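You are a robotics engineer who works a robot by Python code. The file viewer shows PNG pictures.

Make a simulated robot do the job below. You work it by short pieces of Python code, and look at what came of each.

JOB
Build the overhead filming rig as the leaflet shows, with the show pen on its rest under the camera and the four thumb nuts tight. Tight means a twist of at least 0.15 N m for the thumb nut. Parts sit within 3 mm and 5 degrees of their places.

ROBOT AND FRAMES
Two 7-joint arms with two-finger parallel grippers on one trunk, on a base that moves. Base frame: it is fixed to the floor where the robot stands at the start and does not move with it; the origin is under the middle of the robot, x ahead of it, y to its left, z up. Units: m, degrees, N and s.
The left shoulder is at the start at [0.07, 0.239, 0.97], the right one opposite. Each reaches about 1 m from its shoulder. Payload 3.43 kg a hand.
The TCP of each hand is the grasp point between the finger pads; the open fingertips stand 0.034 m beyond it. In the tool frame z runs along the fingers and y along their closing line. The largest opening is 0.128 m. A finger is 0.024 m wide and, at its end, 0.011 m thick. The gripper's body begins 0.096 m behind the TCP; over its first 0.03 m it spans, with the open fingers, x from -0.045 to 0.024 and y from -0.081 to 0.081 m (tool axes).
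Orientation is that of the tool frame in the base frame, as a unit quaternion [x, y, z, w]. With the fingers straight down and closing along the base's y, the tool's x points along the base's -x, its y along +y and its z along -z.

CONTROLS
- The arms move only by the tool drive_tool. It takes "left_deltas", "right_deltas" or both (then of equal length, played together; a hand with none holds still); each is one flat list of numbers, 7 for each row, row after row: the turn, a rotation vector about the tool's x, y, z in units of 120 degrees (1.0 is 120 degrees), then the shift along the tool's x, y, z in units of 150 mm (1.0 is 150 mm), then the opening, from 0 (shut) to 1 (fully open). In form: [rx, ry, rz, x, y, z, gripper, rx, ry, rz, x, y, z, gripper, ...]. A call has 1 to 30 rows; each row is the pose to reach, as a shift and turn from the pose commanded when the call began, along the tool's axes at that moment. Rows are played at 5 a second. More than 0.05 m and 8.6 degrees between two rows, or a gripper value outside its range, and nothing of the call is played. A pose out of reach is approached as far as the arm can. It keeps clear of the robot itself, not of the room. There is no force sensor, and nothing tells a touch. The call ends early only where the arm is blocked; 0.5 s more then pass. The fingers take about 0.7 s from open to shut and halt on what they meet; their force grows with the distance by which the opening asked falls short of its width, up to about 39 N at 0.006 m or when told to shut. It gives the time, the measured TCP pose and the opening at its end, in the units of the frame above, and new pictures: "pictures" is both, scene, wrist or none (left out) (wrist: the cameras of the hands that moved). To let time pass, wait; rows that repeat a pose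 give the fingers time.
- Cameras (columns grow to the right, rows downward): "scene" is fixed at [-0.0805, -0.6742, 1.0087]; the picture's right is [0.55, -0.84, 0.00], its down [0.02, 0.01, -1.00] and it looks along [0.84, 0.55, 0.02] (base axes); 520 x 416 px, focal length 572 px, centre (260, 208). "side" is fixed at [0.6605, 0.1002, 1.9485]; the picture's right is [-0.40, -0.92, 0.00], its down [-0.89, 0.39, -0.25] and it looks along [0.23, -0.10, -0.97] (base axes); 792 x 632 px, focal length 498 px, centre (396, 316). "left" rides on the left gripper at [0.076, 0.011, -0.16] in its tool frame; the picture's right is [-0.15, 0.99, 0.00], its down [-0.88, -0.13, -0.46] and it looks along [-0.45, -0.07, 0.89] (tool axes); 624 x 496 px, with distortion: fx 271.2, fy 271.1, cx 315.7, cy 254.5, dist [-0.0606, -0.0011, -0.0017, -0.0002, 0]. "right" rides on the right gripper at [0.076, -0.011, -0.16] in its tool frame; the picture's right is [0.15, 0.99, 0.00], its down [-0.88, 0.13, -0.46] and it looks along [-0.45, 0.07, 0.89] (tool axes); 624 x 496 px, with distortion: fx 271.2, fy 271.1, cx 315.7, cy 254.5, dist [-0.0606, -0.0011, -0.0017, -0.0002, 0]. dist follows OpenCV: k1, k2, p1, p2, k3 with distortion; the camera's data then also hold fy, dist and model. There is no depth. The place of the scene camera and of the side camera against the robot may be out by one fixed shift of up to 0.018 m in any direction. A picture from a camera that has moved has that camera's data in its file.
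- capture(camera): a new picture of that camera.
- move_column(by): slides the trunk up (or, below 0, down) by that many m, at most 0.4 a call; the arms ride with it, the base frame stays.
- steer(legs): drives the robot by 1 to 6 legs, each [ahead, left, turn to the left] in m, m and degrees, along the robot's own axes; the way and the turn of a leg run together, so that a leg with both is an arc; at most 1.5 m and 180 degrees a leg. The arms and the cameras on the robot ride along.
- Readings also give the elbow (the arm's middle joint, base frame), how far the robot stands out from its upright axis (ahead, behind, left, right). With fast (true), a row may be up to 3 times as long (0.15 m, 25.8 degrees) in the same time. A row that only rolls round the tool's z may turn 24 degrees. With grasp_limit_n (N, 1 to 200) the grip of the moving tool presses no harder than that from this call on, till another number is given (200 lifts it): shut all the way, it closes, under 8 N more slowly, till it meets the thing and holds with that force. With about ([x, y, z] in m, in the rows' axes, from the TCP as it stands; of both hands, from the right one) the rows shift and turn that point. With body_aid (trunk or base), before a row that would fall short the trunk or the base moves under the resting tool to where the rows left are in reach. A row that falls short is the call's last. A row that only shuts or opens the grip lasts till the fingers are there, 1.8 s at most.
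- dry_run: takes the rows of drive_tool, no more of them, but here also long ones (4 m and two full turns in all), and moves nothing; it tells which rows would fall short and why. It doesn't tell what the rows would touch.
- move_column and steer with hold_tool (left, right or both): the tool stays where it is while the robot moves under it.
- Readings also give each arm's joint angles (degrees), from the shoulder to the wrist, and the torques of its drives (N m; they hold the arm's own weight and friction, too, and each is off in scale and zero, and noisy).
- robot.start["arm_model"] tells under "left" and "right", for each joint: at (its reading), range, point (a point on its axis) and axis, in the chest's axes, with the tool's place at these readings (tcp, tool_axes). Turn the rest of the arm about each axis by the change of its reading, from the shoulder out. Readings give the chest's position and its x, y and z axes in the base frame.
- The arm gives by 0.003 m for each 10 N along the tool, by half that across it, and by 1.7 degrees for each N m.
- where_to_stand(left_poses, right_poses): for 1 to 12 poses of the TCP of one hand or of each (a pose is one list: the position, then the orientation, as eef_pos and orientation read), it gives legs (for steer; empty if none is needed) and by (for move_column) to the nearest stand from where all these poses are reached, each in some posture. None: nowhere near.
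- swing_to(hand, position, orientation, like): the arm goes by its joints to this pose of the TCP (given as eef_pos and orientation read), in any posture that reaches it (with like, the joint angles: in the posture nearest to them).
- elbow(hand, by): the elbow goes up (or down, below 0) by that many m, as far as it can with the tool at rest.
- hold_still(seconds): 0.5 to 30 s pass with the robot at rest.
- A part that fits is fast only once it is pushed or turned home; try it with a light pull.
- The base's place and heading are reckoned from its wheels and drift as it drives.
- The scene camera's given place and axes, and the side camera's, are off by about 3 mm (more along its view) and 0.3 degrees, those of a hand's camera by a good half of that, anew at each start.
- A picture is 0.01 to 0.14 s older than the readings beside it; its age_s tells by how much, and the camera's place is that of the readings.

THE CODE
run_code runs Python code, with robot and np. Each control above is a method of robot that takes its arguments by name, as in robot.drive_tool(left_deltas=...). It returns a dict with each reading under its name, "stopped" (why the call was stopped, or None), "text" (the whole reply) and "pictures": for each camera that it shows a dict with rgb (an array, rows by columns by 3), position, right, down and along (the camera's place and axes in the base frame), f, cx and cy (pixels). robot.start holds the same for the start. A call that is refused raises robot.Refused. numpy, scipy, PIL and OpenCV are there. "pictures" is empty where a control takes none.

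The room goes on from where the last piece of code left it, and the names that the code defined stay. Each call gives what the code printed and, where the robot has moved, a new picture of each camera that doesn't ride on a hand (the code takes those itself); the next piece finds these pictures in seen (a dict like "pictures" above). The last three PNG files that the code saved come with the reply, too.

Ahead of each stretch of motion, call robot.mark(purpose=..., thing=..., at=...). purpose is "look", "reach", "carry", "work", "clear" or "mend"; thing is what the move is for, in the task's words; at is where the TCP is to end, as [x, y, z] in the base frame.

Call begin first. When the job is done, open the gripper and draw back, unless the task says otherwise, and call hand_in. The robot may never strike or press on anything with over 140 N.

Request:
begin()

```text
The code runs in /workdir/runs/start0.
t: 0.0
left_eef_pos: [0.461, 0.2462, 1.1441]
left_orientation: [-0.001, 1.0, -0.001, -0.001]
left_grip_width: 0.1281
left_joint angles: [137.0, 41.6, -90.2, 95.7, 130.9, -115.2, 63.6]
left_joint torques: [19.52, -11.94, 8.63, -5.54, -0.1, 0.2, 0.15]
left_elbow: [0.3019, 0.5006, 1.2197]
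right_eef_pos: [0.3972, -0.1943, 1.1149]
right_orientation: [0.0, 1.0, 0.0, 0.0]
right_grip_width: 0.1279
right_joint angles: [126.8, 39.3, -71.8, 109.1, -45.3, 115.1, -94.8]
right_joint torques: [13.12, -5.02, 5.32, -3.81, 0.02, 0.17, 0.15]
right_elbow: [0.3422, -0.4869, 1.1904]
trunk travel left (down, up): [-0.45, 0.49]
robot x, y, heading: [-0.0031, 0.0029, 0.0]
stands out: [0.515, 0.299, 0.573, 0.564]
chest position: [0.0031, 0.0003, 0.9681]
chest axes: [[1.0, 0.0, -0.0033], [0.0, 1.0, -0.0001], [0.0033, 0.0001, 1.0]]
at 0 s; pictures: scene, side
```

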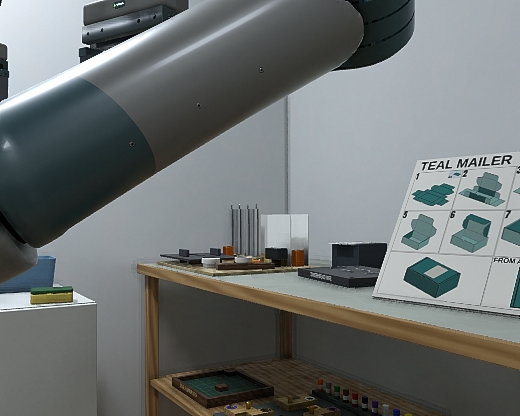

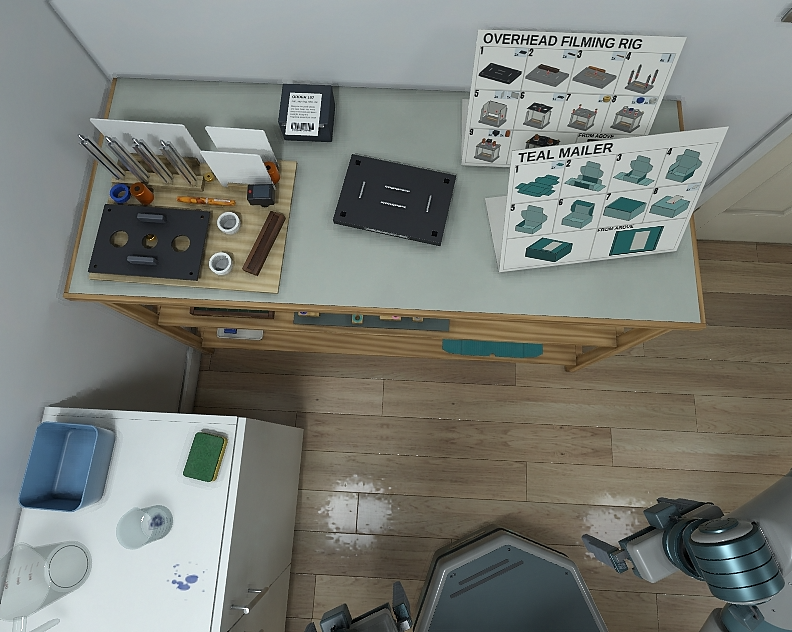

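```python
import numpy as np, cv2, json
from PIL import Image
print(robot.start.keys())
for k,v in robot.start.items():
    if k not in('pictures','text'): print(k, v)
P=robot.start['pictures']
for k,p in P.items():
    print(k,{a:b for a,b in p.items() if a!='rgb'})
def crop(p,x0,y0,x1,y1,s,name):
    rgb=p['rgb'] if isinstance(p,dict) else p
    im=Image.fromarray(rgb[y0:y1,x0:x1]).resize((int((x1-x0)*s),int((y1-y0)*s)),Image.LANCZOS)
    im.save(name)
crop(P['side'],450,20,740,200,5,'a.png')
crop(P['side'],60,70,340,310,5,'b.png')
crop(P['scene'],130,180,400,310,5,'c.png')
```

```text
dict_keys(['stopped', 'text', 't', 'left_eef_pos', 'left_orientation', 'left_grip_width', 'left_joint angles', 'left_joint torques', 'left_elbow', 'right_eef_pos', 'right_orientation', 'right_grip_width', 'right_joint angles', 'right_joint torques', 'right_elbow', 'trunk travel left (down, up)', 'robot x, y, heading', 'stands out', 'chest position', 'chest axes', 'pictures', 'arm_model'])
stopped None
t 0.0
left_eef_pos [0.461, 0.2462, 1.1441]
left_orientation [-0.001, 1.0, -0.001, -0.001]
left_grip_width 0.1281
left_joint angles [137.0, 41.6, -90.2, 95.7, 130.9, -115.2, 63.6]
left_joint torques [19.52, -11.94, 8.63, -5.54, -0.1, 0.2, 0.15]
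left_elbow [0.3019, 0.5006, 1.2197]
right_eef_pos [0.3972, -0.1943, 1.1149]
right_orientation [0.0, 1.0, 0.0, 0.0]
right_grip_width 0.1279
right_joint angles [126.8, 39.3, -71.8, 109.1, -45.3, 115.1, -94.8]
right_joint torques [13.12, -5.02, 5.32, -3.81, 0.02, 0.17, 0.15]
right_elbow [0.3422, -0.4869, 1.1904]
trunk travel left (down, up) [-0.45, 0.49]
robot x, y, heading [-0.0031, 0.0029, 0.0]
stands out [0.515, 0.299, 0.573, 0.564]
chest position [0.0031, 0.0003, 0.9681]
chest axes [[1.0, 0.0, -0.0033], [0.0, 1.0, -0.0001], [0.0033, 0.0001, 1.0]]
arm_model {'left': {'at': [137.04, 41.58, -90.19, 95.69, 130.86, -115.17, 63.63], 'range': [[-66.0, 170.0], [-23.0, 147.0], [-147.0, 147.0], [2.0, 144.0], [-164.0, 164.0], [-115.0, 115.0], [-172.0, 172.0]], 'point': [[0.0668, 0.1632, 0.0006], [0.0668, 0.2393, 0.0006], [0.1321, 0.3246, 0.0712], [0.2992, 0.4992, 0.2517], [0.3603, 0.431, 0.3172], [0.4519, 0.2456, 0.4152], [0.4522, 0.2455, 0.3602]], 'axis': [[0.0, -1.0, -0.0001], [-0.7341, -0.0001, 0.679], [-0.5079, -0.6636, -0.5492], [0.7326, 0.0026, -0.6806], [-0.4005, 0.8102, -0.428], [-0.8955, -0.445, -0.0044], [-0.0053, 0.0007, 1.0]], 'slides': [False, False, False, False, False, False, False], 'tcp': [0.4532, 0.2454, 0.1792], 'tool_axes': [[-1.0, -0.0009, -0.0053], [-0.0009, 1.0, -0.0007], [0.0053, -0.0007, -1.0]]}, 'right': {'at': [126.83, 39.25, -71.83, 109.09, -45.33, 115.1, -94.82], 'range': [[-66.0, 170.0], [-23.0, 147.0], [-147.0, 147.0], [2.0, 144.0], [-164.0, 164.0], [-115.0, 115.0], [-172.0, 172.0]], 'point': [[0.0668, -0.1634, 0.0006], [0.0668, -0.2396, 0.0005], [0.1462, -0.3209, 0.0605], [0.3412, -0.4866, 0.2202], [0.3713, -0.4011, 0.2869], [0.3883, -0.1946, 0.3841], [0.3886, -0.1946, 0.3291]], 'axis': [[0.0, -1.0, -0.0001], [0.6021, 0.0001, -0.7985], [0.6183, -0.6328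, 0.4661], [-0.7296, -0.2416, 0.6398], [0.074, 0.9022, 0.425], [-0.9964, 0.0843, -0.0055], [0.0056, 0.0005, -1.0]], 'slides': [False, False, False, False, False, False, False], 'tcp': [0.3896, -0.1945, 0.1481], 'tool_axes': [[-1.0, 0.0002, -0.0056], [0.0002, 1.0, 0.0005], [0.0056, 0.0005, -1.0]]}}
scene {'position': array([-0.0805, -0.6742,  1.0087]), 'right': array([ 0.5466, -0.8374,  0.    ]), 'down': array([ 0.0158,  0.0103, -0.9998]), 'along': array([0.8372, 0.5466, 0.0189]), 'f': 571.5, 'cx': 260.0, 'cy': 208.0, 'age_s': 0.035}
right {'position': array([ 0.3216, -0.205 ,  1.2761]), 'right': array([-0.1457,  0.9894,  0.0012]), 'down': array([0.8815, 0.1292, 0.4543]), 'along': array([ 0.4493,  0.0672, -0.8908]), 'f': 271.2, 'cx': 315.7, 'cy': 254.5, 'fy': 271.1, 'dist': array([-0.0606, -0.0011, -0.0017, -0.0002,  0.    ]), 'model': 'radial', 'age_s': 0.054}
left {'position': array([0.385 , 0.2558, 1.3043]), 'right': array([ 0.1443,  0.9896, -0.0019]), 'down': array([ 0.8814, -0.1277,  0.4548]), 'along': array([ 0.4498, -0.0673, -0.8906]), 'f': 271.2, 'cx': 315.7, 'cy': 254.5, 'fy': 271.1, 'dist': array([-0.0606, -0.0011, -0.0017, -0.0002,  0.    ]), 'model': 'radial', 'age_s': 0.026}
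side {'position': array([0.6605, 0.1002, 1.9485]), 'right': array([-0.3999, -0.9166,  0.    ]), 'down': array([-0.8868,  0.3869, -0.2528]), 'along': array([ 0.2317, -0.1011, -0.9675]), 'f': 498.5, 'cx': 396.0, 'cy': 316.0, 'age_s': 0.022}
at 0 s; pictures: a.png, b.png, c.png
```

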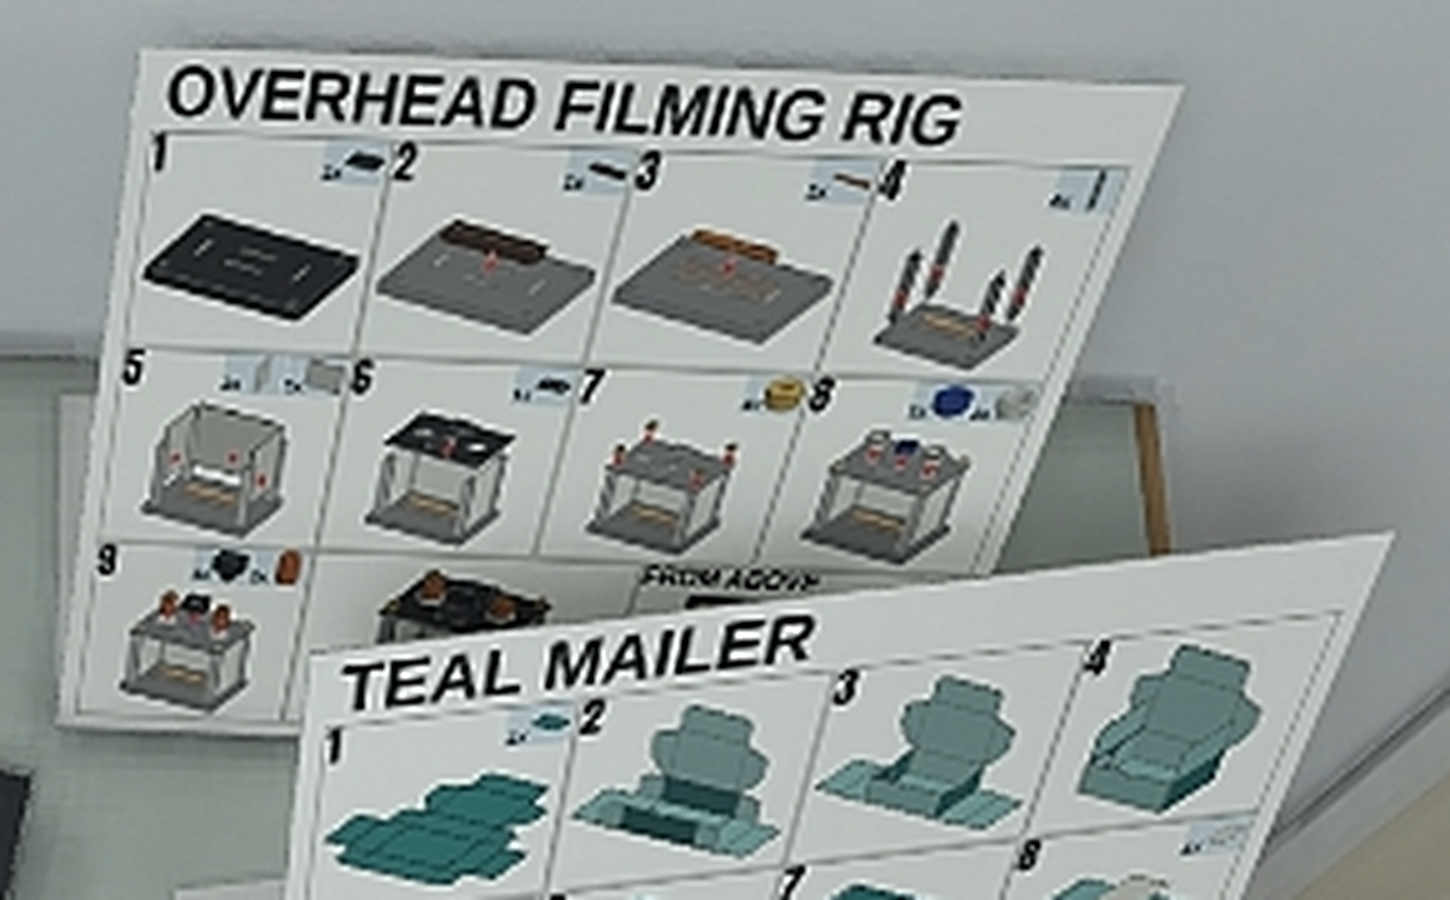

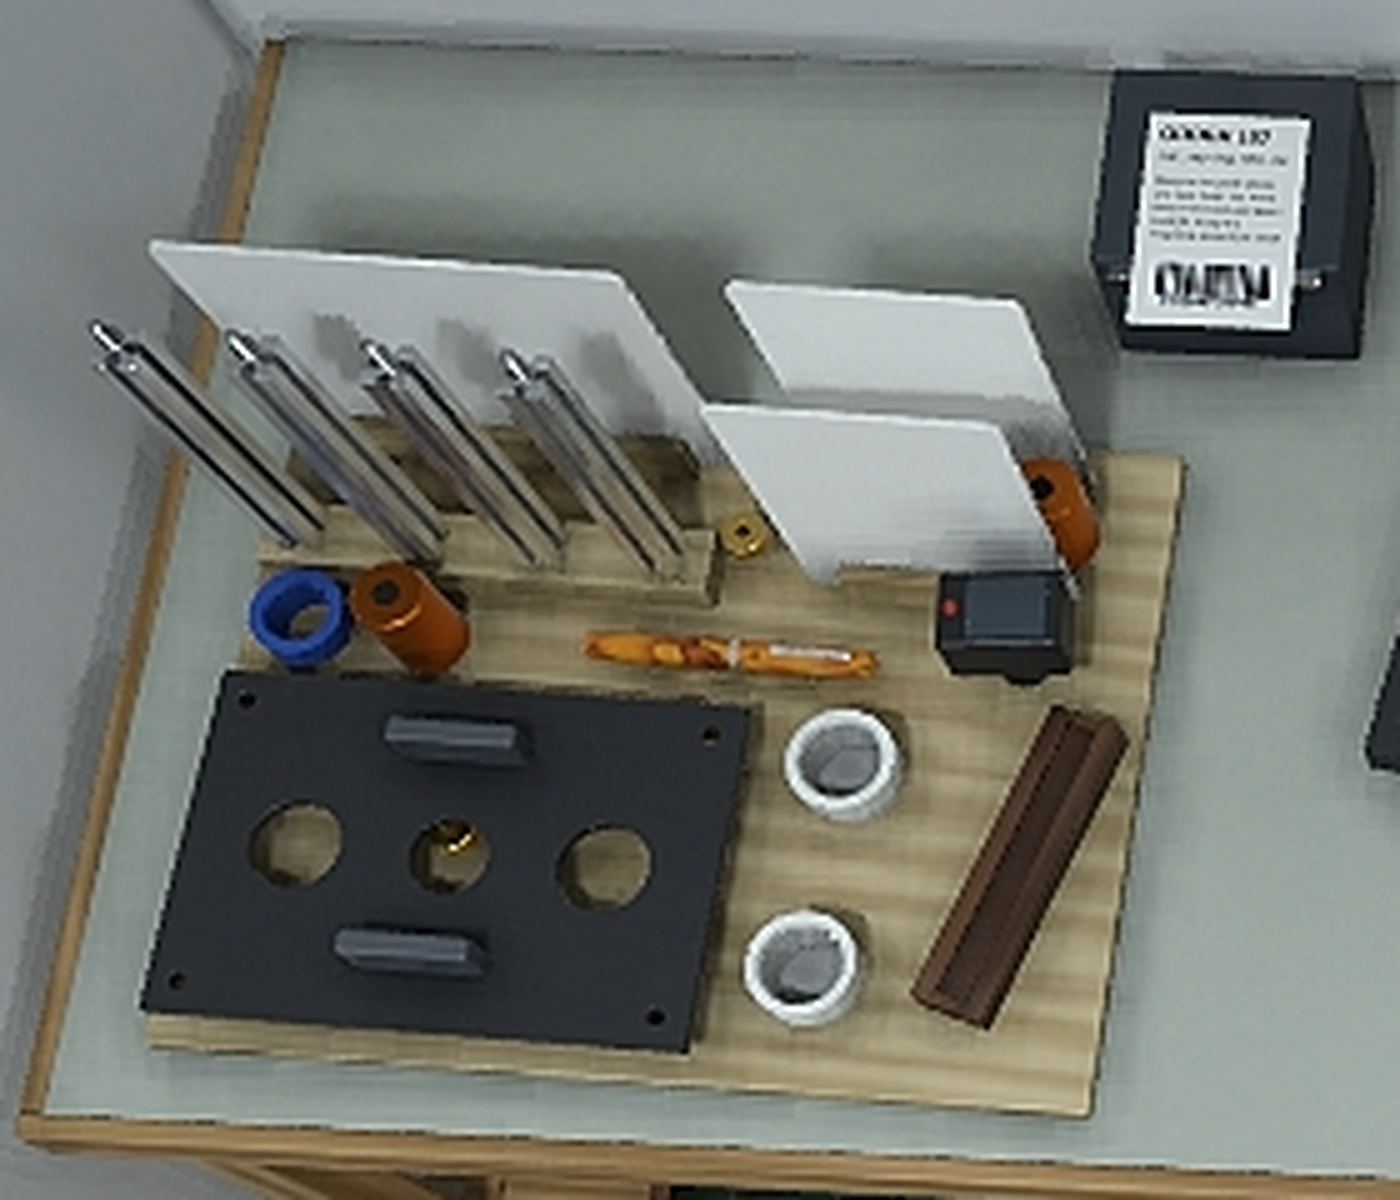

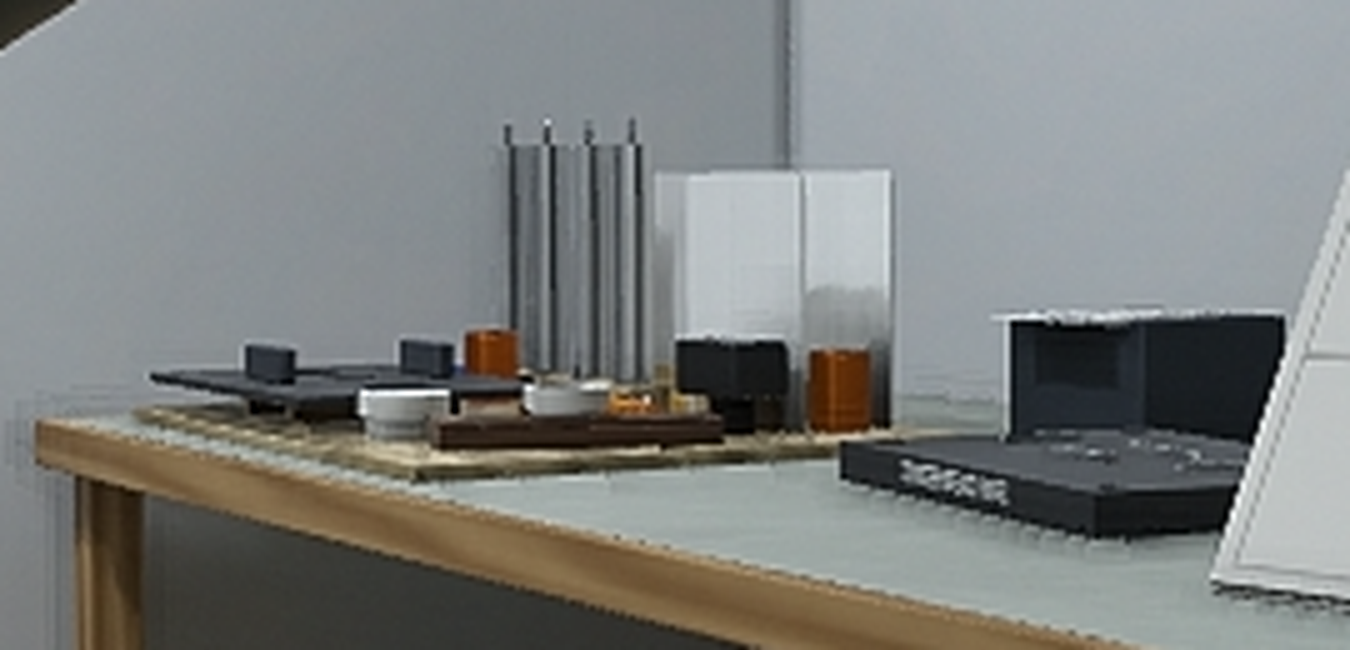

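```python
Image.fromarray(P['left']['rgb']).save('a.png')
Image.fromarray(P['right']['rgb']).save('b.png')
crop(P['side'],320,140,470,260,8,'c.png')
def ray(p,u,v):
    if 'dist' in p:
        K=np.array([[p['f'],0,p['cx']],[0,p['fy'],p['cy']],[0,0,1]])
        n=cv2.undistortPointsIter(np.array([[[u,v]]],float),K,np.array(p['dist'],float),None,None,(3,50,1e-10))[0,0]
    else: n=np.array([(u-p['cx'])/p['f'],(v-p['cy'])/p['f']])
    d=p['along']+n[0]*p['right']+n[1]*p['down']
    return np.array(p['position'],float), d/np.linalg.norm(d)
def onz(p,u,v,z):
    o,d=ray(p,u,v); return o+d*(z-o[2])/d[2]
def proj(p,X):
    X=np.atleast_2d(np.array(X,float))-p['position']
    z=X@p['along']; x=X@p['right']/z; y=X@p['down']/z
    if 'dist' in p:
        k1,k2,p1,p2,k3=p['dist']; r2=x*x+y*y; k=1+k1*r2+k2*r2*r2+k3*r2**3
        x,y=x*k+2*p1*x*y+p2*(r2+2*x*x), y*k+p1*(r2+2*y*y)+2*p2*x*y
    return np.stack([x*p['f']+p['cx'],y*p.get('fy',p['f'])+p['cy']],-1).squeeze()
def tri(*obs):
    A=np.zeros((3,3));b=np.zeros(3);R=[]
    for p,u,v in obs:
        o,d=ray(p,u,v); M=np.eye(3)-np.outer(d,d); A+=M;b+=M@o;R.append((o,M))
    X=np.linalg.solve(A,b)
    return X,[round(float(np.linalg.norm(M@(X-o))),4) for o,M in R]
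S=P['side'];C=P['scene']
print('table corner',tri((S,64.5,294.5),(C,137.3,264.5)))
print('board corner',tri((S,278,292.5),(C,213,273.5)))
print('board corner L',tri((S,89.3,278.5),(C,157,262)))
print('post1 top',tri((S,79.5,134.5),(C,231.5,204.8)))
print('post4 top',tri((S,161.5,140.5),(C,256.4,204)))
print('base FL',tri((S,333,222.5),(C,298,268.2)))
print('base FR',tri((S,441,244.5),(C,349,277.3)))
```

```text
table corner (array([1.26246818, 0.66594676, 0.8610307 ]), [0.0099, 0.0099])
board corner (array([1.07204425, 0.2142544 , 0.8710438 ]), [0.0053, 0.0053])
board corner L (array([1.27477199, 0.59686008, 0.87110881]), [0.0057, 0.0057])
post1 top (array([1.47877352, 0.45085332, 1.05714087]), [0.0063, 0.0063])
post4 top (array([1.40074813, 0.30075611, 1.05587808]), [0.0048, 0.0048])
base FL (array([1.17908331, 0.03356521, 0.8844306 ]), [0.0003, 0.0003])
base FR (array([ 1.02891342, -0.17301515,  0.885818  ]), [0.0001, 0.0001])
at 0 s; pictures: a.png, b.png, c.png
```

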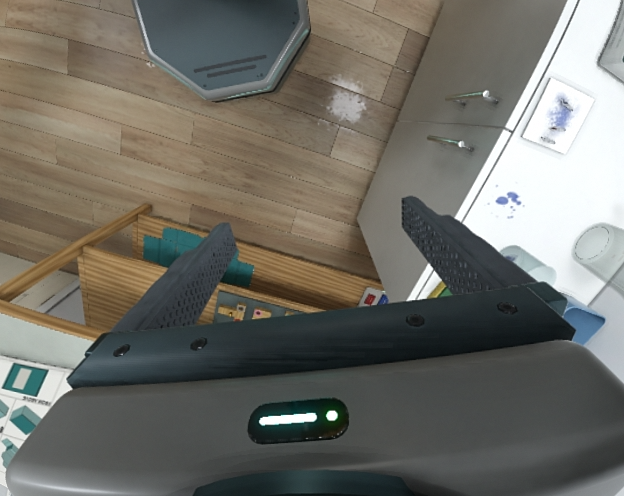

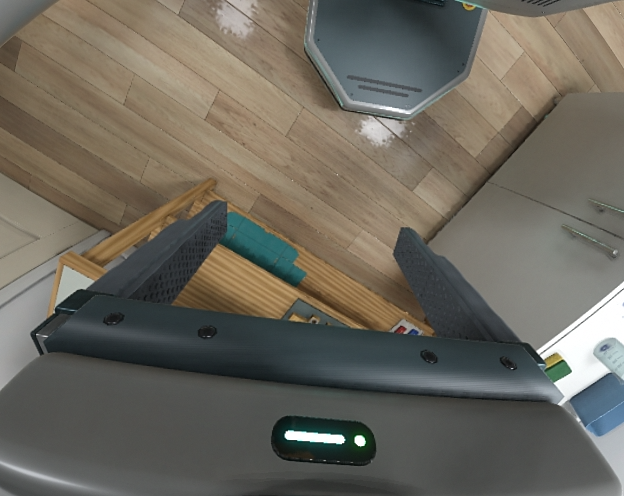

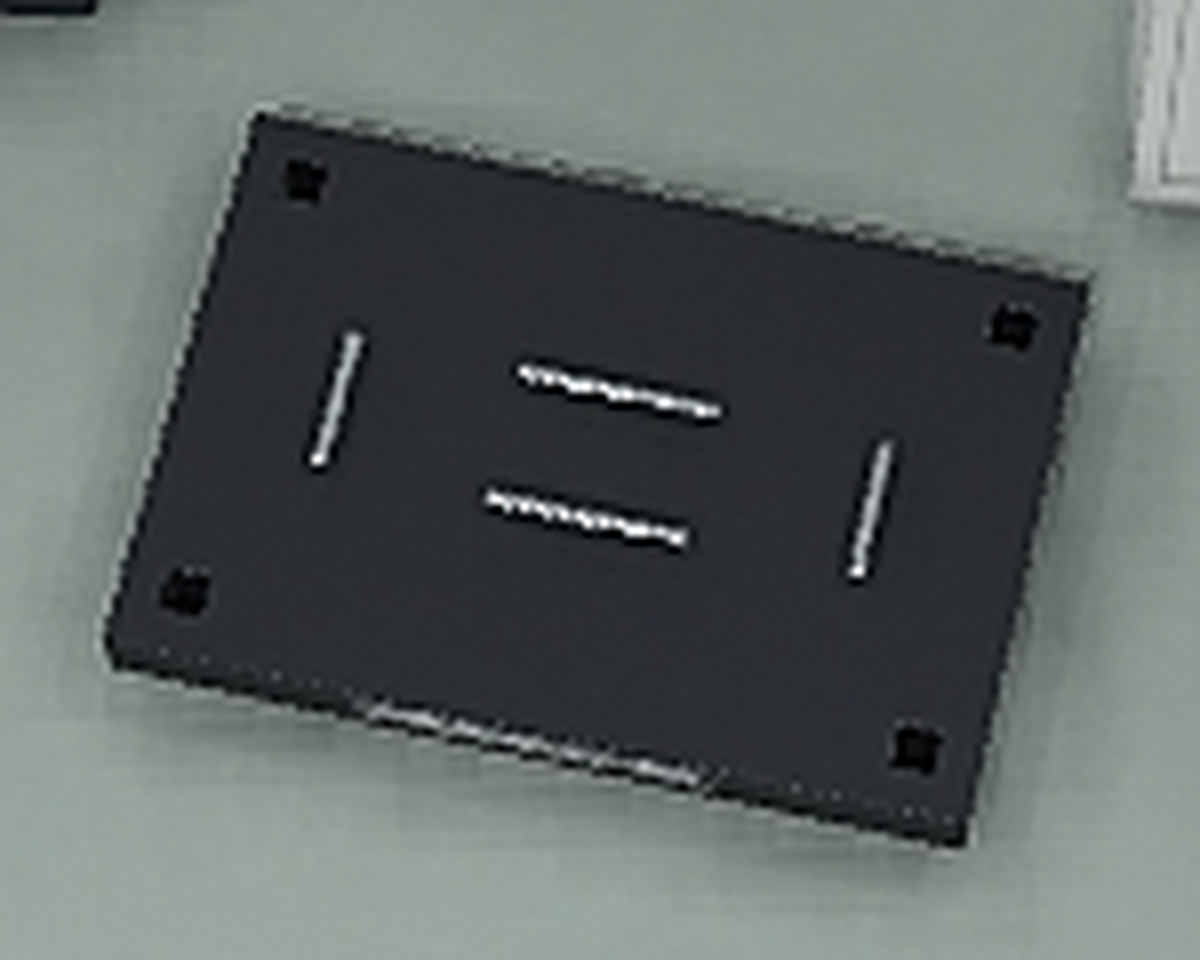

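```python
np.set_printoptions(precision=4,suppress=True,linewidth=160)
for n,(u,v,z) in dict(tFL=(64.5,294.5,.861),tFR=(705,323,.861),tBL=(113,77,.861),tBR=(682,100,.861),
  bFL=(333,220,.885),bFR=(441.5,243.5,.885),bBL=(352,154,.885),bBR=(456.5,175.5,.885),
  hFL=(343,214,.885),hFR=(434.6,233.8,.885),hBL=(358.2,162.7,.885),hBR=(446.7,181,.885),
  cabFR=(237,416,.87),cabFL=(45,406,.87),cabBR=(212,631,.87),cabfloor=(303,429,0.0),legR=(567,371,0),legL=(203,348,0),
  tealFL=(499,272,.865),tealFR=(677,252,.865),tealBL=(485,198,.865),ovFL=(461,164,.865),ovBL=(461,99,.865),
  robotfront=(500,530,.25)).items():
    print(n,onz(S,u,v,z))
# rectified top view
def rect(p,z,o,ex,ey,W,H,res):
    xs,ys=np.meshgrid(np.arange(W)*res,np.arange(H)*res)
    X=np.array(o)[None,None,:]+xs[...,None]*np.array(ex)+ys[...,None]*np.array(ey)
    X=X.reshape(-1,3).copy()
    if z is not None: X[:,2]=z
    uv=proj(p,X).reshape(H,W,2).astype(np.float32)
    return cv2.remap(p['rgb'],uv[...,0],uv[...,1],cv2.INTER_CUBIC)
Image.fromarray(rect(S,.865,[2.0,1.4,0],[0,-1,0],[-1,0,0],1300,1100,0.002)).save('a.png')
```

```text
tFL [1.2697 0.6592 0.861 ]
tFR [ 0.6284 -0.6432  0.861 ]
tBL [1.7963 0.4006 0.861 ]
tBR [ 1.1504 -0.907   0.861 ]
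bFL [1.1849 0.031  0.885 ]
bFR [ 1.0309 -0.1752  0.885 ]
bBL [ 1.3274 -0.0751  0.885 ]
bBR [ 1.1744 -0.2812  0.885 ]
hFL [1.1897 0.004  0.885 ]
hFR [ 1.0591 -0.1708  0.885 ]
hBL [ 1.2997 -0.0798  0.885 ]
hBR [ 1.1706 -0.2536  0.885 ]
cabFR [0.8526 0.385  0.87  ]
cabFL [1.0365 0.754  0.87  ]
cabBR [0.4873 0.5611 0.87  ]
cabfloor [0.8607 0.3999 0.    ]
legR [ 0.654  -0.6296  0.    ]
legL [1.3133 0.652  0.    ]
tealFL [ 0.9211 -0.2719  0.865 ]
tealFR [ 0.7997 -0.6732  0.865 ]
tealBL [ 1.1024 -0.3252  0.865 ]
ovFL [ 1.208  -0.3118  0.865 ]
ovBL [ 1.3752 -0.3914  0.865 ]
robotfront [ 0.2936 -0.0991  0.25  ]
at 0 s; pictures: a.png
```

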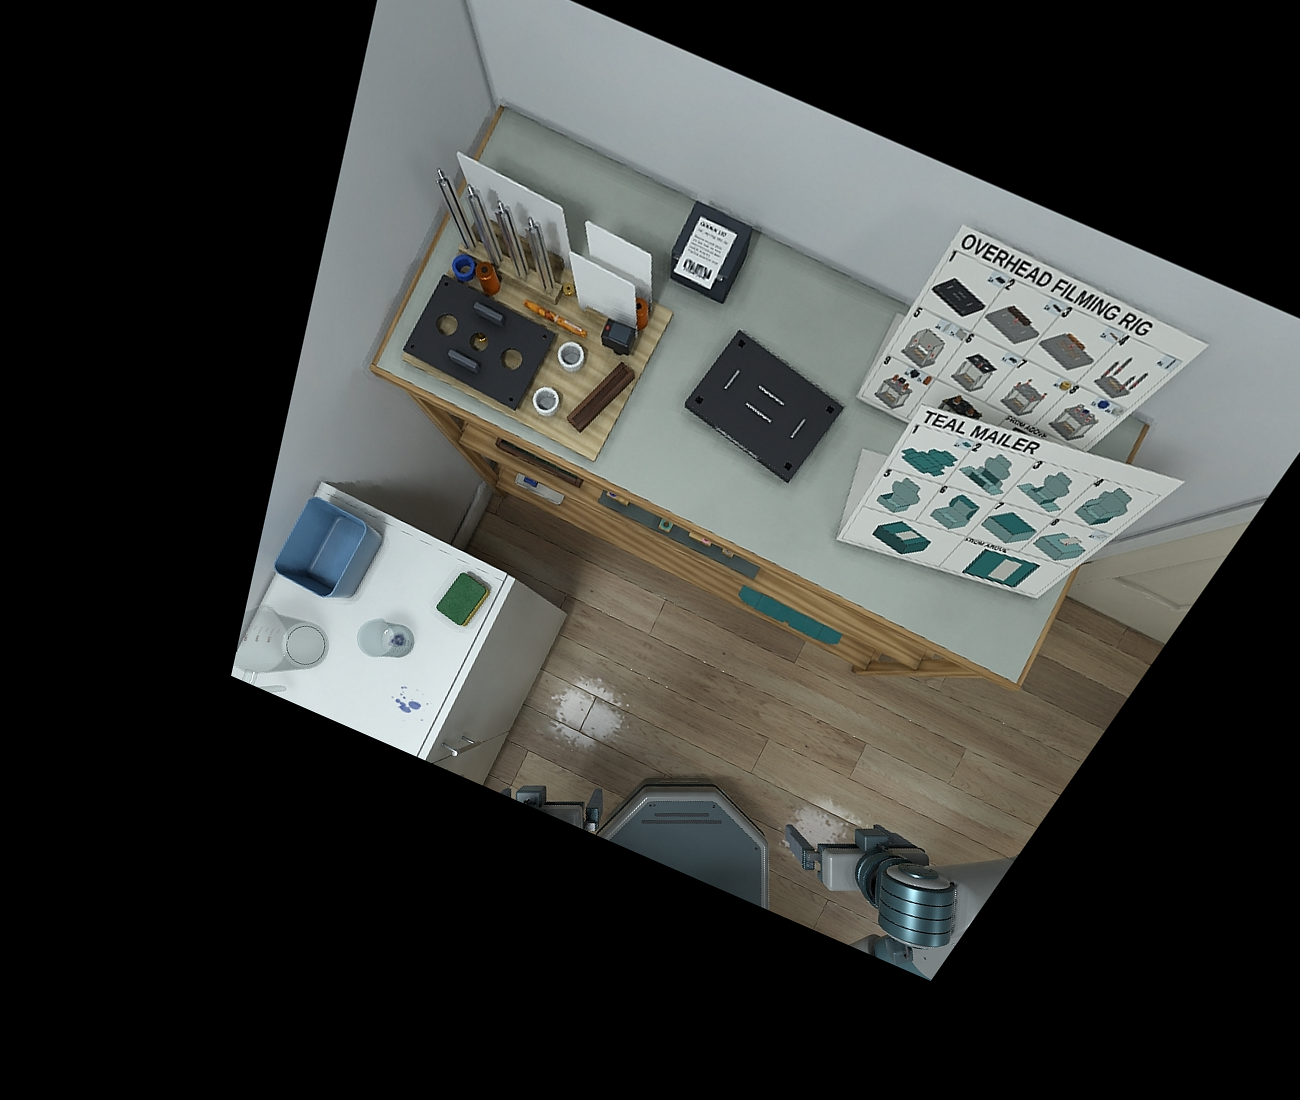

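```python
from scipy.spatial.transform import Rotation as Rot
th0=np.radians(-26.2)
Ta=np.array([np.cos(th0),np.sin(th0),0]);Tl=np.array([-np.sin(th0),np.cos(th0),0]);To=np.array([1.2697,0.6592,0])
def toT(X): X=np.array(X)-To; return np.array([X@Ta,X@Tl,X[2]])
def frT(t): return To+t[0]*Ta+t[1]*Tl+np.array([0,0,t[2]])
parts=dict(post1=(79.5,134.5,1.056),post2=(107,137,1.056),post3=(134,139,1.056),post4=(161.5,140.5,1.056),
 backL=(90.5,119,1.022),backR=(183,124.5,1.022),s1L=(201,151.5,1.02),s1R=(259.5,155,1.02),s2L=(205.5,127,1.02),s2R=(263.5,130.5,1.02),
 blue=(119.5,193,.90),or1=(137.5,189,.925),or2=(268.5,167.5,.925),nut1=(208.5,177,.885),nut2=(151,237.5,.885),pen1=(177,199,.88),pen2=(235.5,202.5,.88),
 cam=(260,191.5,.935),w1=(228.5,222.5,.9),w2=(220.5,263.5,.9),rest1=(277,214,.89),rest2=(250.5,272,.89),top=(150,241.5,.9),h1=(150,215.5,.92),h2=(140,259,.92),
 hFL=(343,214,.885),hFR=(434.6,233.8,.885),hBL=(358.2,162.7,.885),hBR=(446.7,181,.885),
 cabFR=(237,416,.87),cabFL=(45,406,.87),cabBR=(212,631,.87),tBL=(113,77,.861),tealFL=(499,272,.865),tealFR=(677,252,.865),tealBL=(485,198,.865),ovFL=(461,164,.865),ovBL=(461,99,.865),wallfloor=(180,412,0),wallf2=(189,349,0))
for n,(u,v,z) in parts.items(): print(n,toT(onz(S,u,v,z)))
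print('teal top L',[ (toT(x[0]),x[1]) for x in [tri((S,512,150.5),(C,417,159.5))]])
print('teal bot L',[ (toT(x[0]),x[1]) for x in [tri((S,500,271),(C,373,296))]])
R0=P['right'];L0=P['left']
for uv in [(341,112),(405,118),(467,80),(485,15),(306,45),(312,0)]: print('base',onz(R0,*uv,0.2))
print('handle',toT(tri((R0,613,252),(L0,470,146))[0]),toT(tri((R0,567,229),(L0,429,138))[0]))
print('robot',toT([0,0,0]))
```

```text
post1 [ 0.2867 -0.0956  1.056 ]
post2 [ 0.2835 -0.1529  1.056 ]
post3 [ 0.2814 -0.2089  1.056 ]
post4 [ 0.2805 -0.2655  1.056 ]
backL [ 0.3477 -0.0857  1.022 ]
backR [ 0.3434 -0.2857  1.022 ]
s1L [ 0.2815 -0.3326  1.02  ]
s1R [ 0.2789 -0.4567  1.02  ]
s2L [ 0.3409 -0.3336  1.02  ]
s2R [ 0.338  -0.4584  1.02  ]
blue [ 0.2395 -0.1026  0.9   ]
or1 [ 0.2385 -0.1575  0.925 ]
or2 [ 0.3067 -0.449   0.925 ]
nut1 [ 0.2987 -0.2966  0.885 ]
nut2 [ 0.1383 -0.1864  0.885 ]
pen1 [ 0.2405 -0.2283  0.88  ]
pen2 [ 0.2378 -0.3674  0.88  ]
cam [ 0.2397 -0.4397  0.935 ]
w1 [ 0.177  -0.3653  0.9   ]
w2 [ 0.077  -0.3605  0.9   ]
rest1 [ 0.208 -0.471  0.89 ]
rest2 [ 0.0635 -0.4266  0.89  ]
top [ 0.1224 -0.194   0.9   ]
h1 [ 0.1768 -0.1943  0.92  ]
h2 [ 0.0722 -0.1901  0.92  ]
hFL [ 0.2175 -0.6232  0.885 ]
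hFR [ 0.1774 -0.8377  0.885 ]
hBL [ 0.3531 -0.6498  0.885 ]
hBR [ 0.3141 -0.8628  0.885 ]
cabFR [-0.2532 -0.4302  0.87  ]
cabFL [-0.2511 -0.018   0.87  ]
cabBR [-0.6587 -0.4335  0.87  ]
tBL [0.5867 0.0005 0.861 ]
tealFL [ 0.0983 -0.9894  0.865 ]
tealFR [ 0.1666 -1.403   0.865 ]
tealBL [ 0.2845 -0.9571  0.865 ]
ovFL [ 0.3734 -0.8985  0.865 ]
ovBL [ 0.5585 -0.8961  0.865 ]
wallfloor [-0.2106  0.0653  0.    ]
wallf2 [0.0358 0.0678 0.    ]
teal top L [(array([ 0.2409, -0.961 ,  1.1293]), [0.0009, 0.0009])]
teal bot L [(array([ 0.0982, -0.9898,  0.867 ]), [0.0023, 0.0023])]
base [ 0.2883 -0.1175  0.2   ]
base [0.2711 0.1146 0.2   ]
base [0.1146 0.2983 0.2   ]
base [-0.0817  0.2955  0.2   ]
base [ 0.1059 -0.2675  0.2   ]
base [-0.0192 -0.2654  0.2   ]
handle [-0.6625 -0.4463  0.7403] [-0.6536 -0.4882  0.6288]
robot [-0.8482 -1.1521  0.    ]
at 0 s; pictures: none, as the robot has not moved
```

```python
from scipy.optimize import least_squares
AM=robot.start['arm_model']
def fk(h,q,allp=False):
    m=AM[h]; R=np.eye(3); t=np.zeros(3); pts=[]
    for i in range(7):
        p=np.array(m['point'][i]); a=np.array(m['axis'][i]); a=a/np.linalg.norm(a)
        pts.append(R@p+t)
        Ri=Rot.from_rotvec(a*np.radians(q[i]-m['at'][i])).as_matrix()
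        t=t+R@(p-Ri@p); R=R@Ri
    T=R@np.array(m['tcp'])+t; A=R@np.array(m['tool_axes']).T
    return (T,A,np.array(pts)) if allp else (T,A)
def ik(h,pos,R,q0,w=0.0005):
    rg=np.array(AM[h]['range'])
    def f(q):
        T,A=fk(h,q)
        return np.r_[(T-pos)*10,Rot.from_matrix(R.T@A).as_rotvec()*2,w*np.radians(q-q0)]
    r=least_squares(f,np.clip(q0,rg[:,0]+.5,rg[:,1]-.5),bounds=(rg[:,0],rg[:,1]),max_nfev=60)
    return r.x,np.linalg.norm(r.fun[:6])
def Rdown(yaw):  # fingers down; yaw=0: camera on the -x side
    return Rot.from_euler('z',yaw,degrees=True).as_matrix()@np.diag([-1.,1,-1])
m=AM['left'];pp=np.array(m['point']);print(np.linalg.norm(pp[3]-pp[1]),np.linalg.norm(pp[5]-pp[3]),np.linalg.norm(np.array(m['tcp'])-pp[5]))
for e in (2,10,20,30,45): 
    q=np.array(m['at']);q[3]=e;p=fk('left',q,True)[2];print(e,np.linalg.norm(p[5]-p[1]))
tg=[(0.287,-0.096,1.03),(0.287,-0.096,1.12),(0.346,-0.186,1.0),(0.346,-0.186,1.2),(0.077,-0.36,.91),(0.24,-0.1,.91),(0.12,-0.19,.92),(0.314,-0.863,1.04),(0.314,-0.863,1.15),(0.335,-0.755,1.24),(0.177,-0.838,1.09),(0.266,-0.743,.915),(0.25,-.85,1.24)]
for (sa,sl,hd,cz) in [(-0.35,-0.76,0,1.2),(-0.35,-0.76,0,1.3),(-0.35,-0.76,-12,1.25)]:
    print(sa,sl,hd,cz)
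    Rb=Rot.from_euler('z',hd,degrees=True).as_matrix()
    for t in tg:
        pos=Rb.T@(np.array(t)-np.array([sa,sl,cz]))
        q,e=ik('left',pos,Rb.T@Rdown(0),np.array([100,30,-60,60,100,-90,63.]))
        print('  ',t,q.round(0),round(e,3))
```

```text
0.42966147139346805 0.33817525042498303 0.2360036652257757
2 0.7660449983578792
10 0.7678363402860909
20 0.7648904749871327
30 0.7562074151700183
45 0.7325890013282084
-0.35 -0.76 0 1.2
   (0.287, -0.096, 1.03) [  91.   60.  -78.   53.   83. -100.   -7.] 0.0
   (0.287, -0.096, 1.12) [ 101.   56.  -80.   47.   81. -108.  -10.] 0.0
   (0.346, -0.186, 1.0) [ 88.  51. -78.  54.  83. -98.   2.] 0.0
   (0.346, -0.186, 1.2) [ 108.   42.  -82.   34.   81. -113.   -8.] 0.0
   (0.077, -0.36, 0.91) [ 74.  76. -82. 129.  83. -87.  53.] 0.0
   (0.24, -0.1, 0.91) [ 73.  68. -72.  68.  83. -89.  -1.] 0.0
   (0.12, -0.19, 0.92) [ 76.  84. -82. 105.  87. -85.  21.] 0.0
   (0.314, -0.863, 1.04) [ 95.  -3. -86.  61.  93. -95.  65.] 0.0
   (0.314, -0.863, 1.15) [ 105.   -5.  -86.   54.  101. -101.   61.] 0.0
   (0.335, -0.755, 1.24) [ 112.    4.  -86.   52.  105. -107.   52.] 0.0
   (0.177, -0.838, 1.09) [103.   7. -88.  94. 104. -93.  88.] 0.0
   (0.266, -0.743, 0.915) [ 81.  16. -85.  89.  82. -92.  72.] 0.0
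   (0.25, -0.85, 1.24) [ 114.   -1.  -84.   64.  110. -105.   69.] 0.0
-0.35 -0.76 0 1.3
   (0.287, -0.096, 1.03) [ 79.  60. -76.  54.  83. -91.  -6.] 0.0
   (0.287, -0.096, 1.12) [ 90.  60. -78.  54.  83. -99.  -7.] 0.0
   (0.346, -0.186, 1.0) [ 79.  51. -79.  53.  83. -88.   2.] 0.0
   (0.346, -0.186, 1.2) [  98.   48.  -80.   48.   83. -106.   -1.] 0.0
   (0.077, -0.36, 0.91) [ 62.  73. -85. 124.  71. -77.  53.] 0.0
   (0.24, -0.1, 0.91) [ 65.  65. -76.  63.  85. -78.  -3.] 0.0
   (0.12, -0.19, 0.92) [ 67.  81. -86. 101.  82. -72.  21.] 0.0
   (0.314, -0.863, 1.04) [ 85.  -2. -86.  63.  84. -92.  65.] 0.0
   (0.314, -0.863, 1.15) [ 96.  -3. -86.  61.  93. -96.  64.] 0.0
   (0.335, -0.755, 1.24) [ 102.    8.  -82.   64.   97. -103.   58.] 0.0
   (0.177, -0.838, 1.09) [ 88.   7. -84.  97.  89. -96.  90.] 0.0
   (0.266, -0.743, 0.915) [ 72.  15. -87.  85.  73. -87.  70.] 0.0
   (0.25, -0.85, 1.24) [107.   2. -88.  75. 106. -97.  74.] 0.0
-0.35 -0.76 -12 1.25
   (0.287, -0.096, 1.03) [ 80.  80. -74.  64.  86. -95.  -4.] 0.0
   (0.287, -0.096, 1.12) [  93.   78.  -74.   61.   81. -106.   -6.] 0.0
   (0.346, -0.186, 1.0) [ 77.  71. -73.  66.  84. -93.   5.] 0.0
   (0.346, -0.186, 1.2) [ 106.   66.  -83.   57.   83. -112.    2.] 0.0
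   (0.077, -0.36, 0.91) [ 70.  93. -91. 133.  76. -74.  53.] 0.0
   (0.24, -0.1, 0.91) [ 65.  85. -80.  73.  92. -76.  -1.] 0.0
   (0.12, -0.19, 0.92) [ 74. 101. -92. 108.  87. -72.  20.] 0.0
   (0.314, -0.863, 1.04) [ 87.  15. -81.  78.  86. -98.  75.] 0.0
   (0.314, -0.863, 1.15) [  96.   14.  -79.   74.   93. -104.   74.] 0.0
   (0.335, -0.755, 1.24) [ 107.   24.  -83.   75.  102. -107.   65.] 0.0
   (0.177, -0.838, 1.09) [ 92.  21. -81. 107.  95. -99.  98.] 0.0
   (0.266, -0.743, 0.915) [ 74.  32. -82.  99.  77. -91.  78.] 0.0
   (0.25, -0.85, 1.24) [ 107.   16.  -82.   83.  106. -105.   82.] 0.0
at 0 s; pictures: none, as the robot has not moved
```

```python
print('cab floor edge L',[toT(onz(L0,u,v,0)) for u,v in [(358,218),(396,123),(440,10)]])
print('cab floor edge R',[toT(onz(R0,u,v,0)) for u,v in [(488,182),(558,94),(430,243)]])
print('cab door gap floor',toT(tri((L0,396,123),(R0,488,182))[0]))
print('leg',toT(onz(L0,150,207,0)),toT(onz(R0,213,181,0)))
X,e=tri((L0,508,199),(S,187,577));print('ink',toT(X),e)
X,e=tri((R0,213,181),(L0,150,207),(S,567,371));print('leg',toT(X),e)
print(toT(onz(L0,512,130,.86)),toT(onz(L0,455,217,.86)))
crop(R0,290,0,500,130,5,'a.png')
crop(L0,340,0,624,330,3,'b.png')
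```

```text
cab floor edge L [array([-0.2445, -0.4102,  0.    ]), array([-0.7067, -0.4137,  0.    ]), array([-1.1427, -0.4178,  0.    ])]
cab floor edge R [array([-0.7208, -0.365 ,  0.    ]), array([-1.1726, -0.399 ,  0.    ]), array([-0.3285, -0.3689,  0.    ])]
cab door gap floor [-0.6973 -0.4455  0.1235]
leg [ 0.0215 -1.4341  0.    ] [ 0.0206 -1.4396  0.    ]
ink [-0.5971 -0.3293  0.7639] [0.0041, 0.0041]
leg [ 0.0198 -1.4344 -0.0011] [0.0054, 0.0021, 0.0061]
[-0.699  -0.4605  0.86  ] [-0.5442 -0.4748  0.86  ]
at 0 s; pictures: a.png, b.png
```

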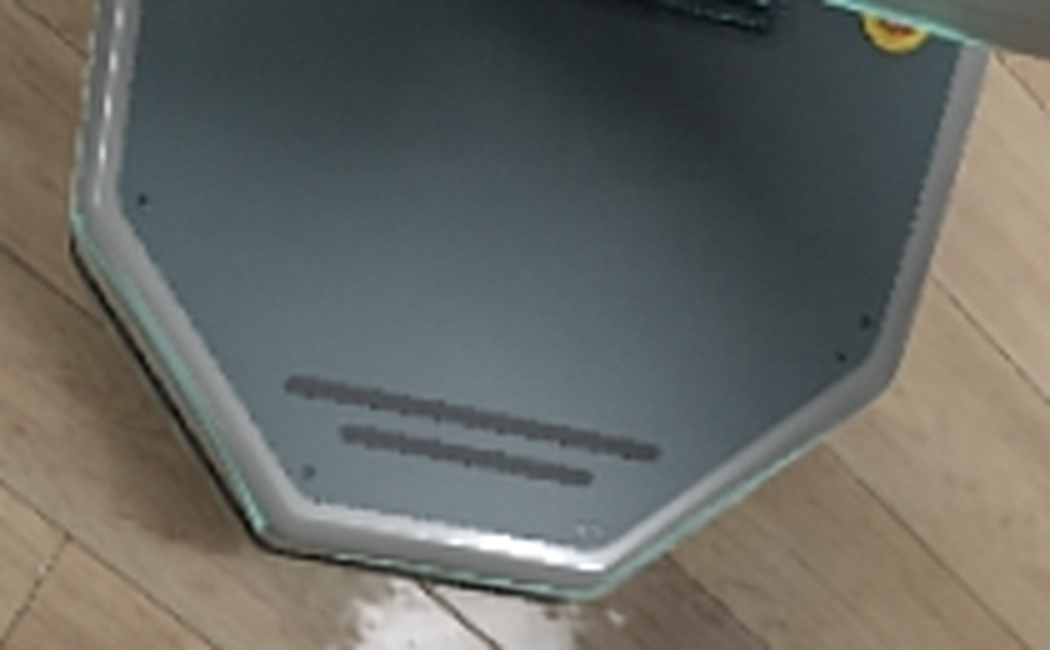

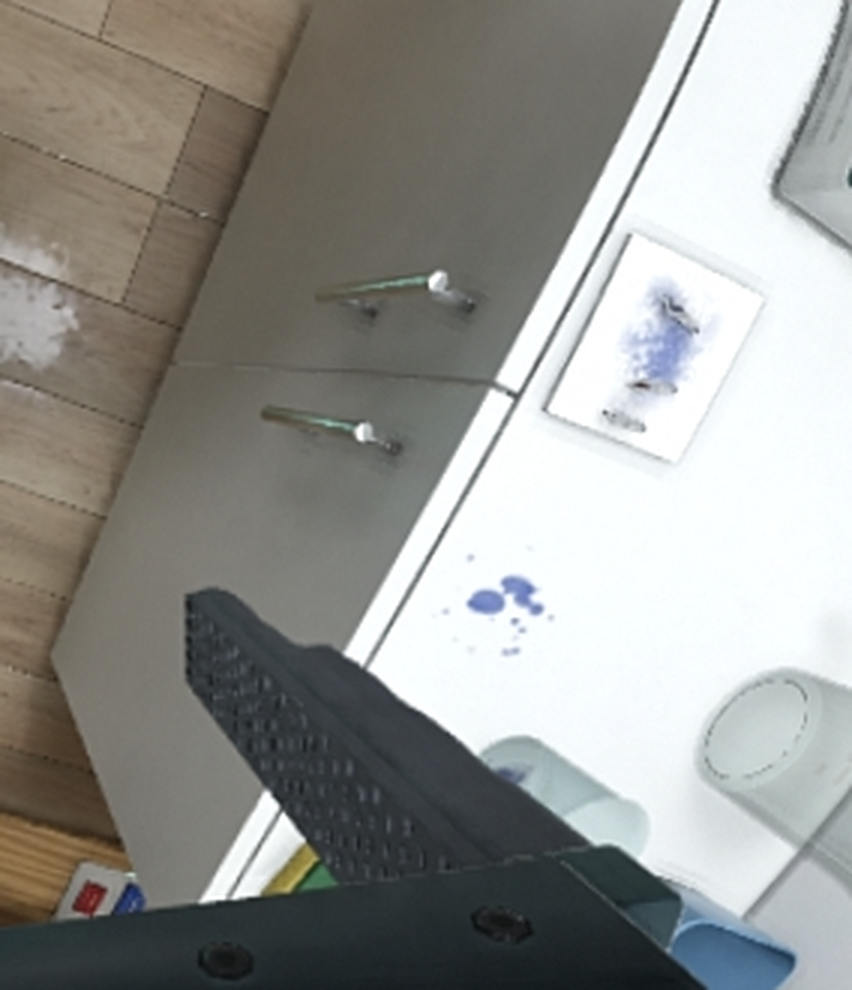

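```python
goal=frT([-0.355,-0.775,0]);print(goal)
robot.mark(purpose="reach",thing="pen rest",at=[0.99,0.27,1.30])
r=robot.move_column(by=0.31)
r=robot.steer(legs=[[0.33,0.07,-26.2]])
print(r['text'])
```

```text
[0.609  0.1206 0.    ]
t: 7.6
left_eef_pos: [0.8558, 0.0086, 1.4558]
left_orientation: [0.226, 0.974, 0.0, -0.002]
left_grip_width: 0.1281
left_joint angles: [137.4, 41.5, -90.3, 95.3, 131.1, -115.4, 63.5]
left_joint torques: [19.12, -12.04, 7.84, -6.16, -0.16, 0.13, 0.11]
left_elbow: [0.8248, 0.3045, 1.5283]
right_eef_pos: [0.6048, -0.3583, 1.4237]
right_orientation: [0.226, 0.974, 0.001, -0.001]
right_grip_width: 0.1279
right_joint angles: [127.0, 39.1, -71.6, 108.7, -45.1, 115.4, -94.7]
right_joint torques: [12.18, -4.9, 4.98, -3.99, -0.12, 0.22, 0.06]
right_elbow: [0.4301, -0.5995, 1.497]
trunk travel left (down, up): [-0.757, 0.183]
robot x, y, heading: [0.3359, -0.01, -26.2]
stands out: [0.515, 0.299, 0.572, 0.563]
chest position: [0.3373, -0.0105, 1.2772]
chest axes: [[0.8979, -0.4401, -0.0028], [0.4401, 0.8979, -0.0002], [0.0026, -0.0011, 1.0]]
at 8 s; pictures: scene, side
```

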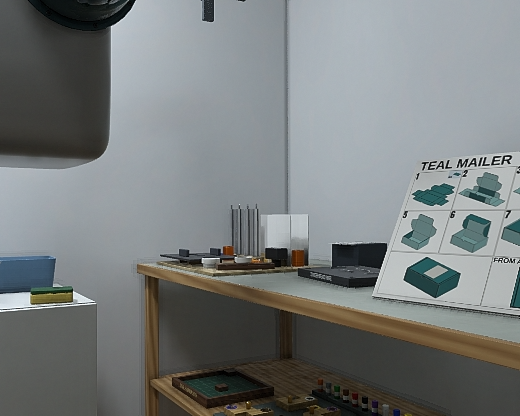

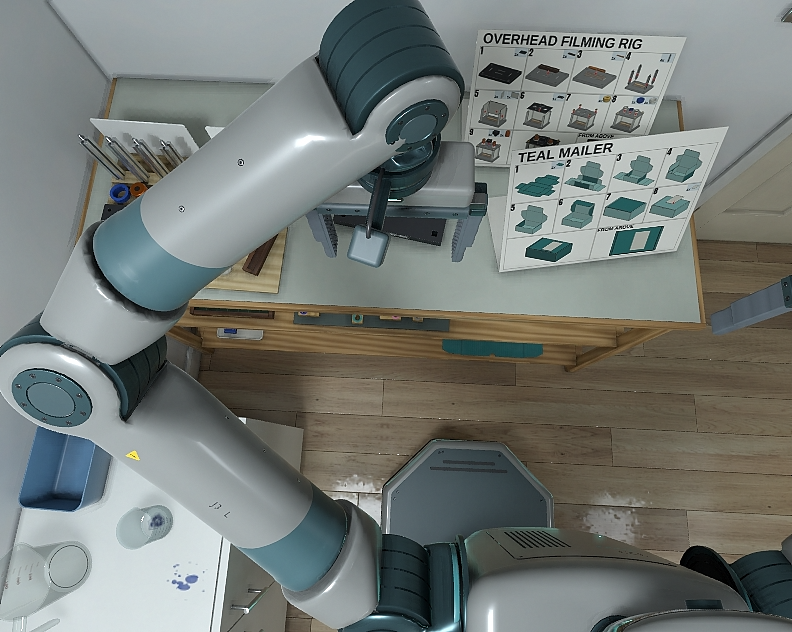

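```python
r=robot.steer(legs=[[0.187,0.238,0]])
print(r['text'])
last=r
pl=robot.capture(camera='left');pr=robot.capture(camera='right')
print(pl.keys())
L1=pl['pictures']['left'];R1=pr['pictures']['right']
Image.fromarray(L1['rgb']).resize((1248,992),Image.LANCZOS).save('a.png')
Image.fromarray(R1['rgb']).resize((1248,992),Image.LANCZOS).save('b.png')
```

```text
t: 10.2
left_eef_pos: [1.1376, 0.1384, 1.4532]
left_orientation: [0.228, 0.974, -0.001, -0.001]
left_grip_width: 0.1281
left_joint angles: [137.3, 41.4, -90.3, 95.2, 131.1, -115.4, 63.5]
left_joint torques: [20.81, -12.23, 8.96, -5.69, 0.0, 0.19, 0.25]
left_elbow: [1.1086, 0.4347, 1.5278]
right_eef_pos: [0.8855, -0.2257, 1.425]
right_orientation: [0.228, 0.974, -0.001, -0.002]
right_grip_width: 0.1279
right_joint angles: [126.9, 39.0, -71.6, 108.6, -45.1, 115.5, -94.7]
right_joint torques: [13.53, -4.69, 5.62, -3.74, 0.03, 0.21, 0.22]
right_elbow: [0.7077, -0.4642, 1.4985]
trunk travel left (down, up): [-0.757, 0.183]
robot x, y, heading: [0.6124, 0.1243, -26.3]
stands out: [0.518, 0.299, 0.573, 0.562]
chest position: [0.6192, 0.1219, 1.2772]
chest axes: [[0.8955, -0.445, -0.0041], [0.445, 0.8955, -0.001], [0.0041, -0.001, 1.0]]
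dict_keys(['stopped', 'text', 'taken', 'pictures'])
at 10 s; pictures: scene, side, a.png, b.png
```

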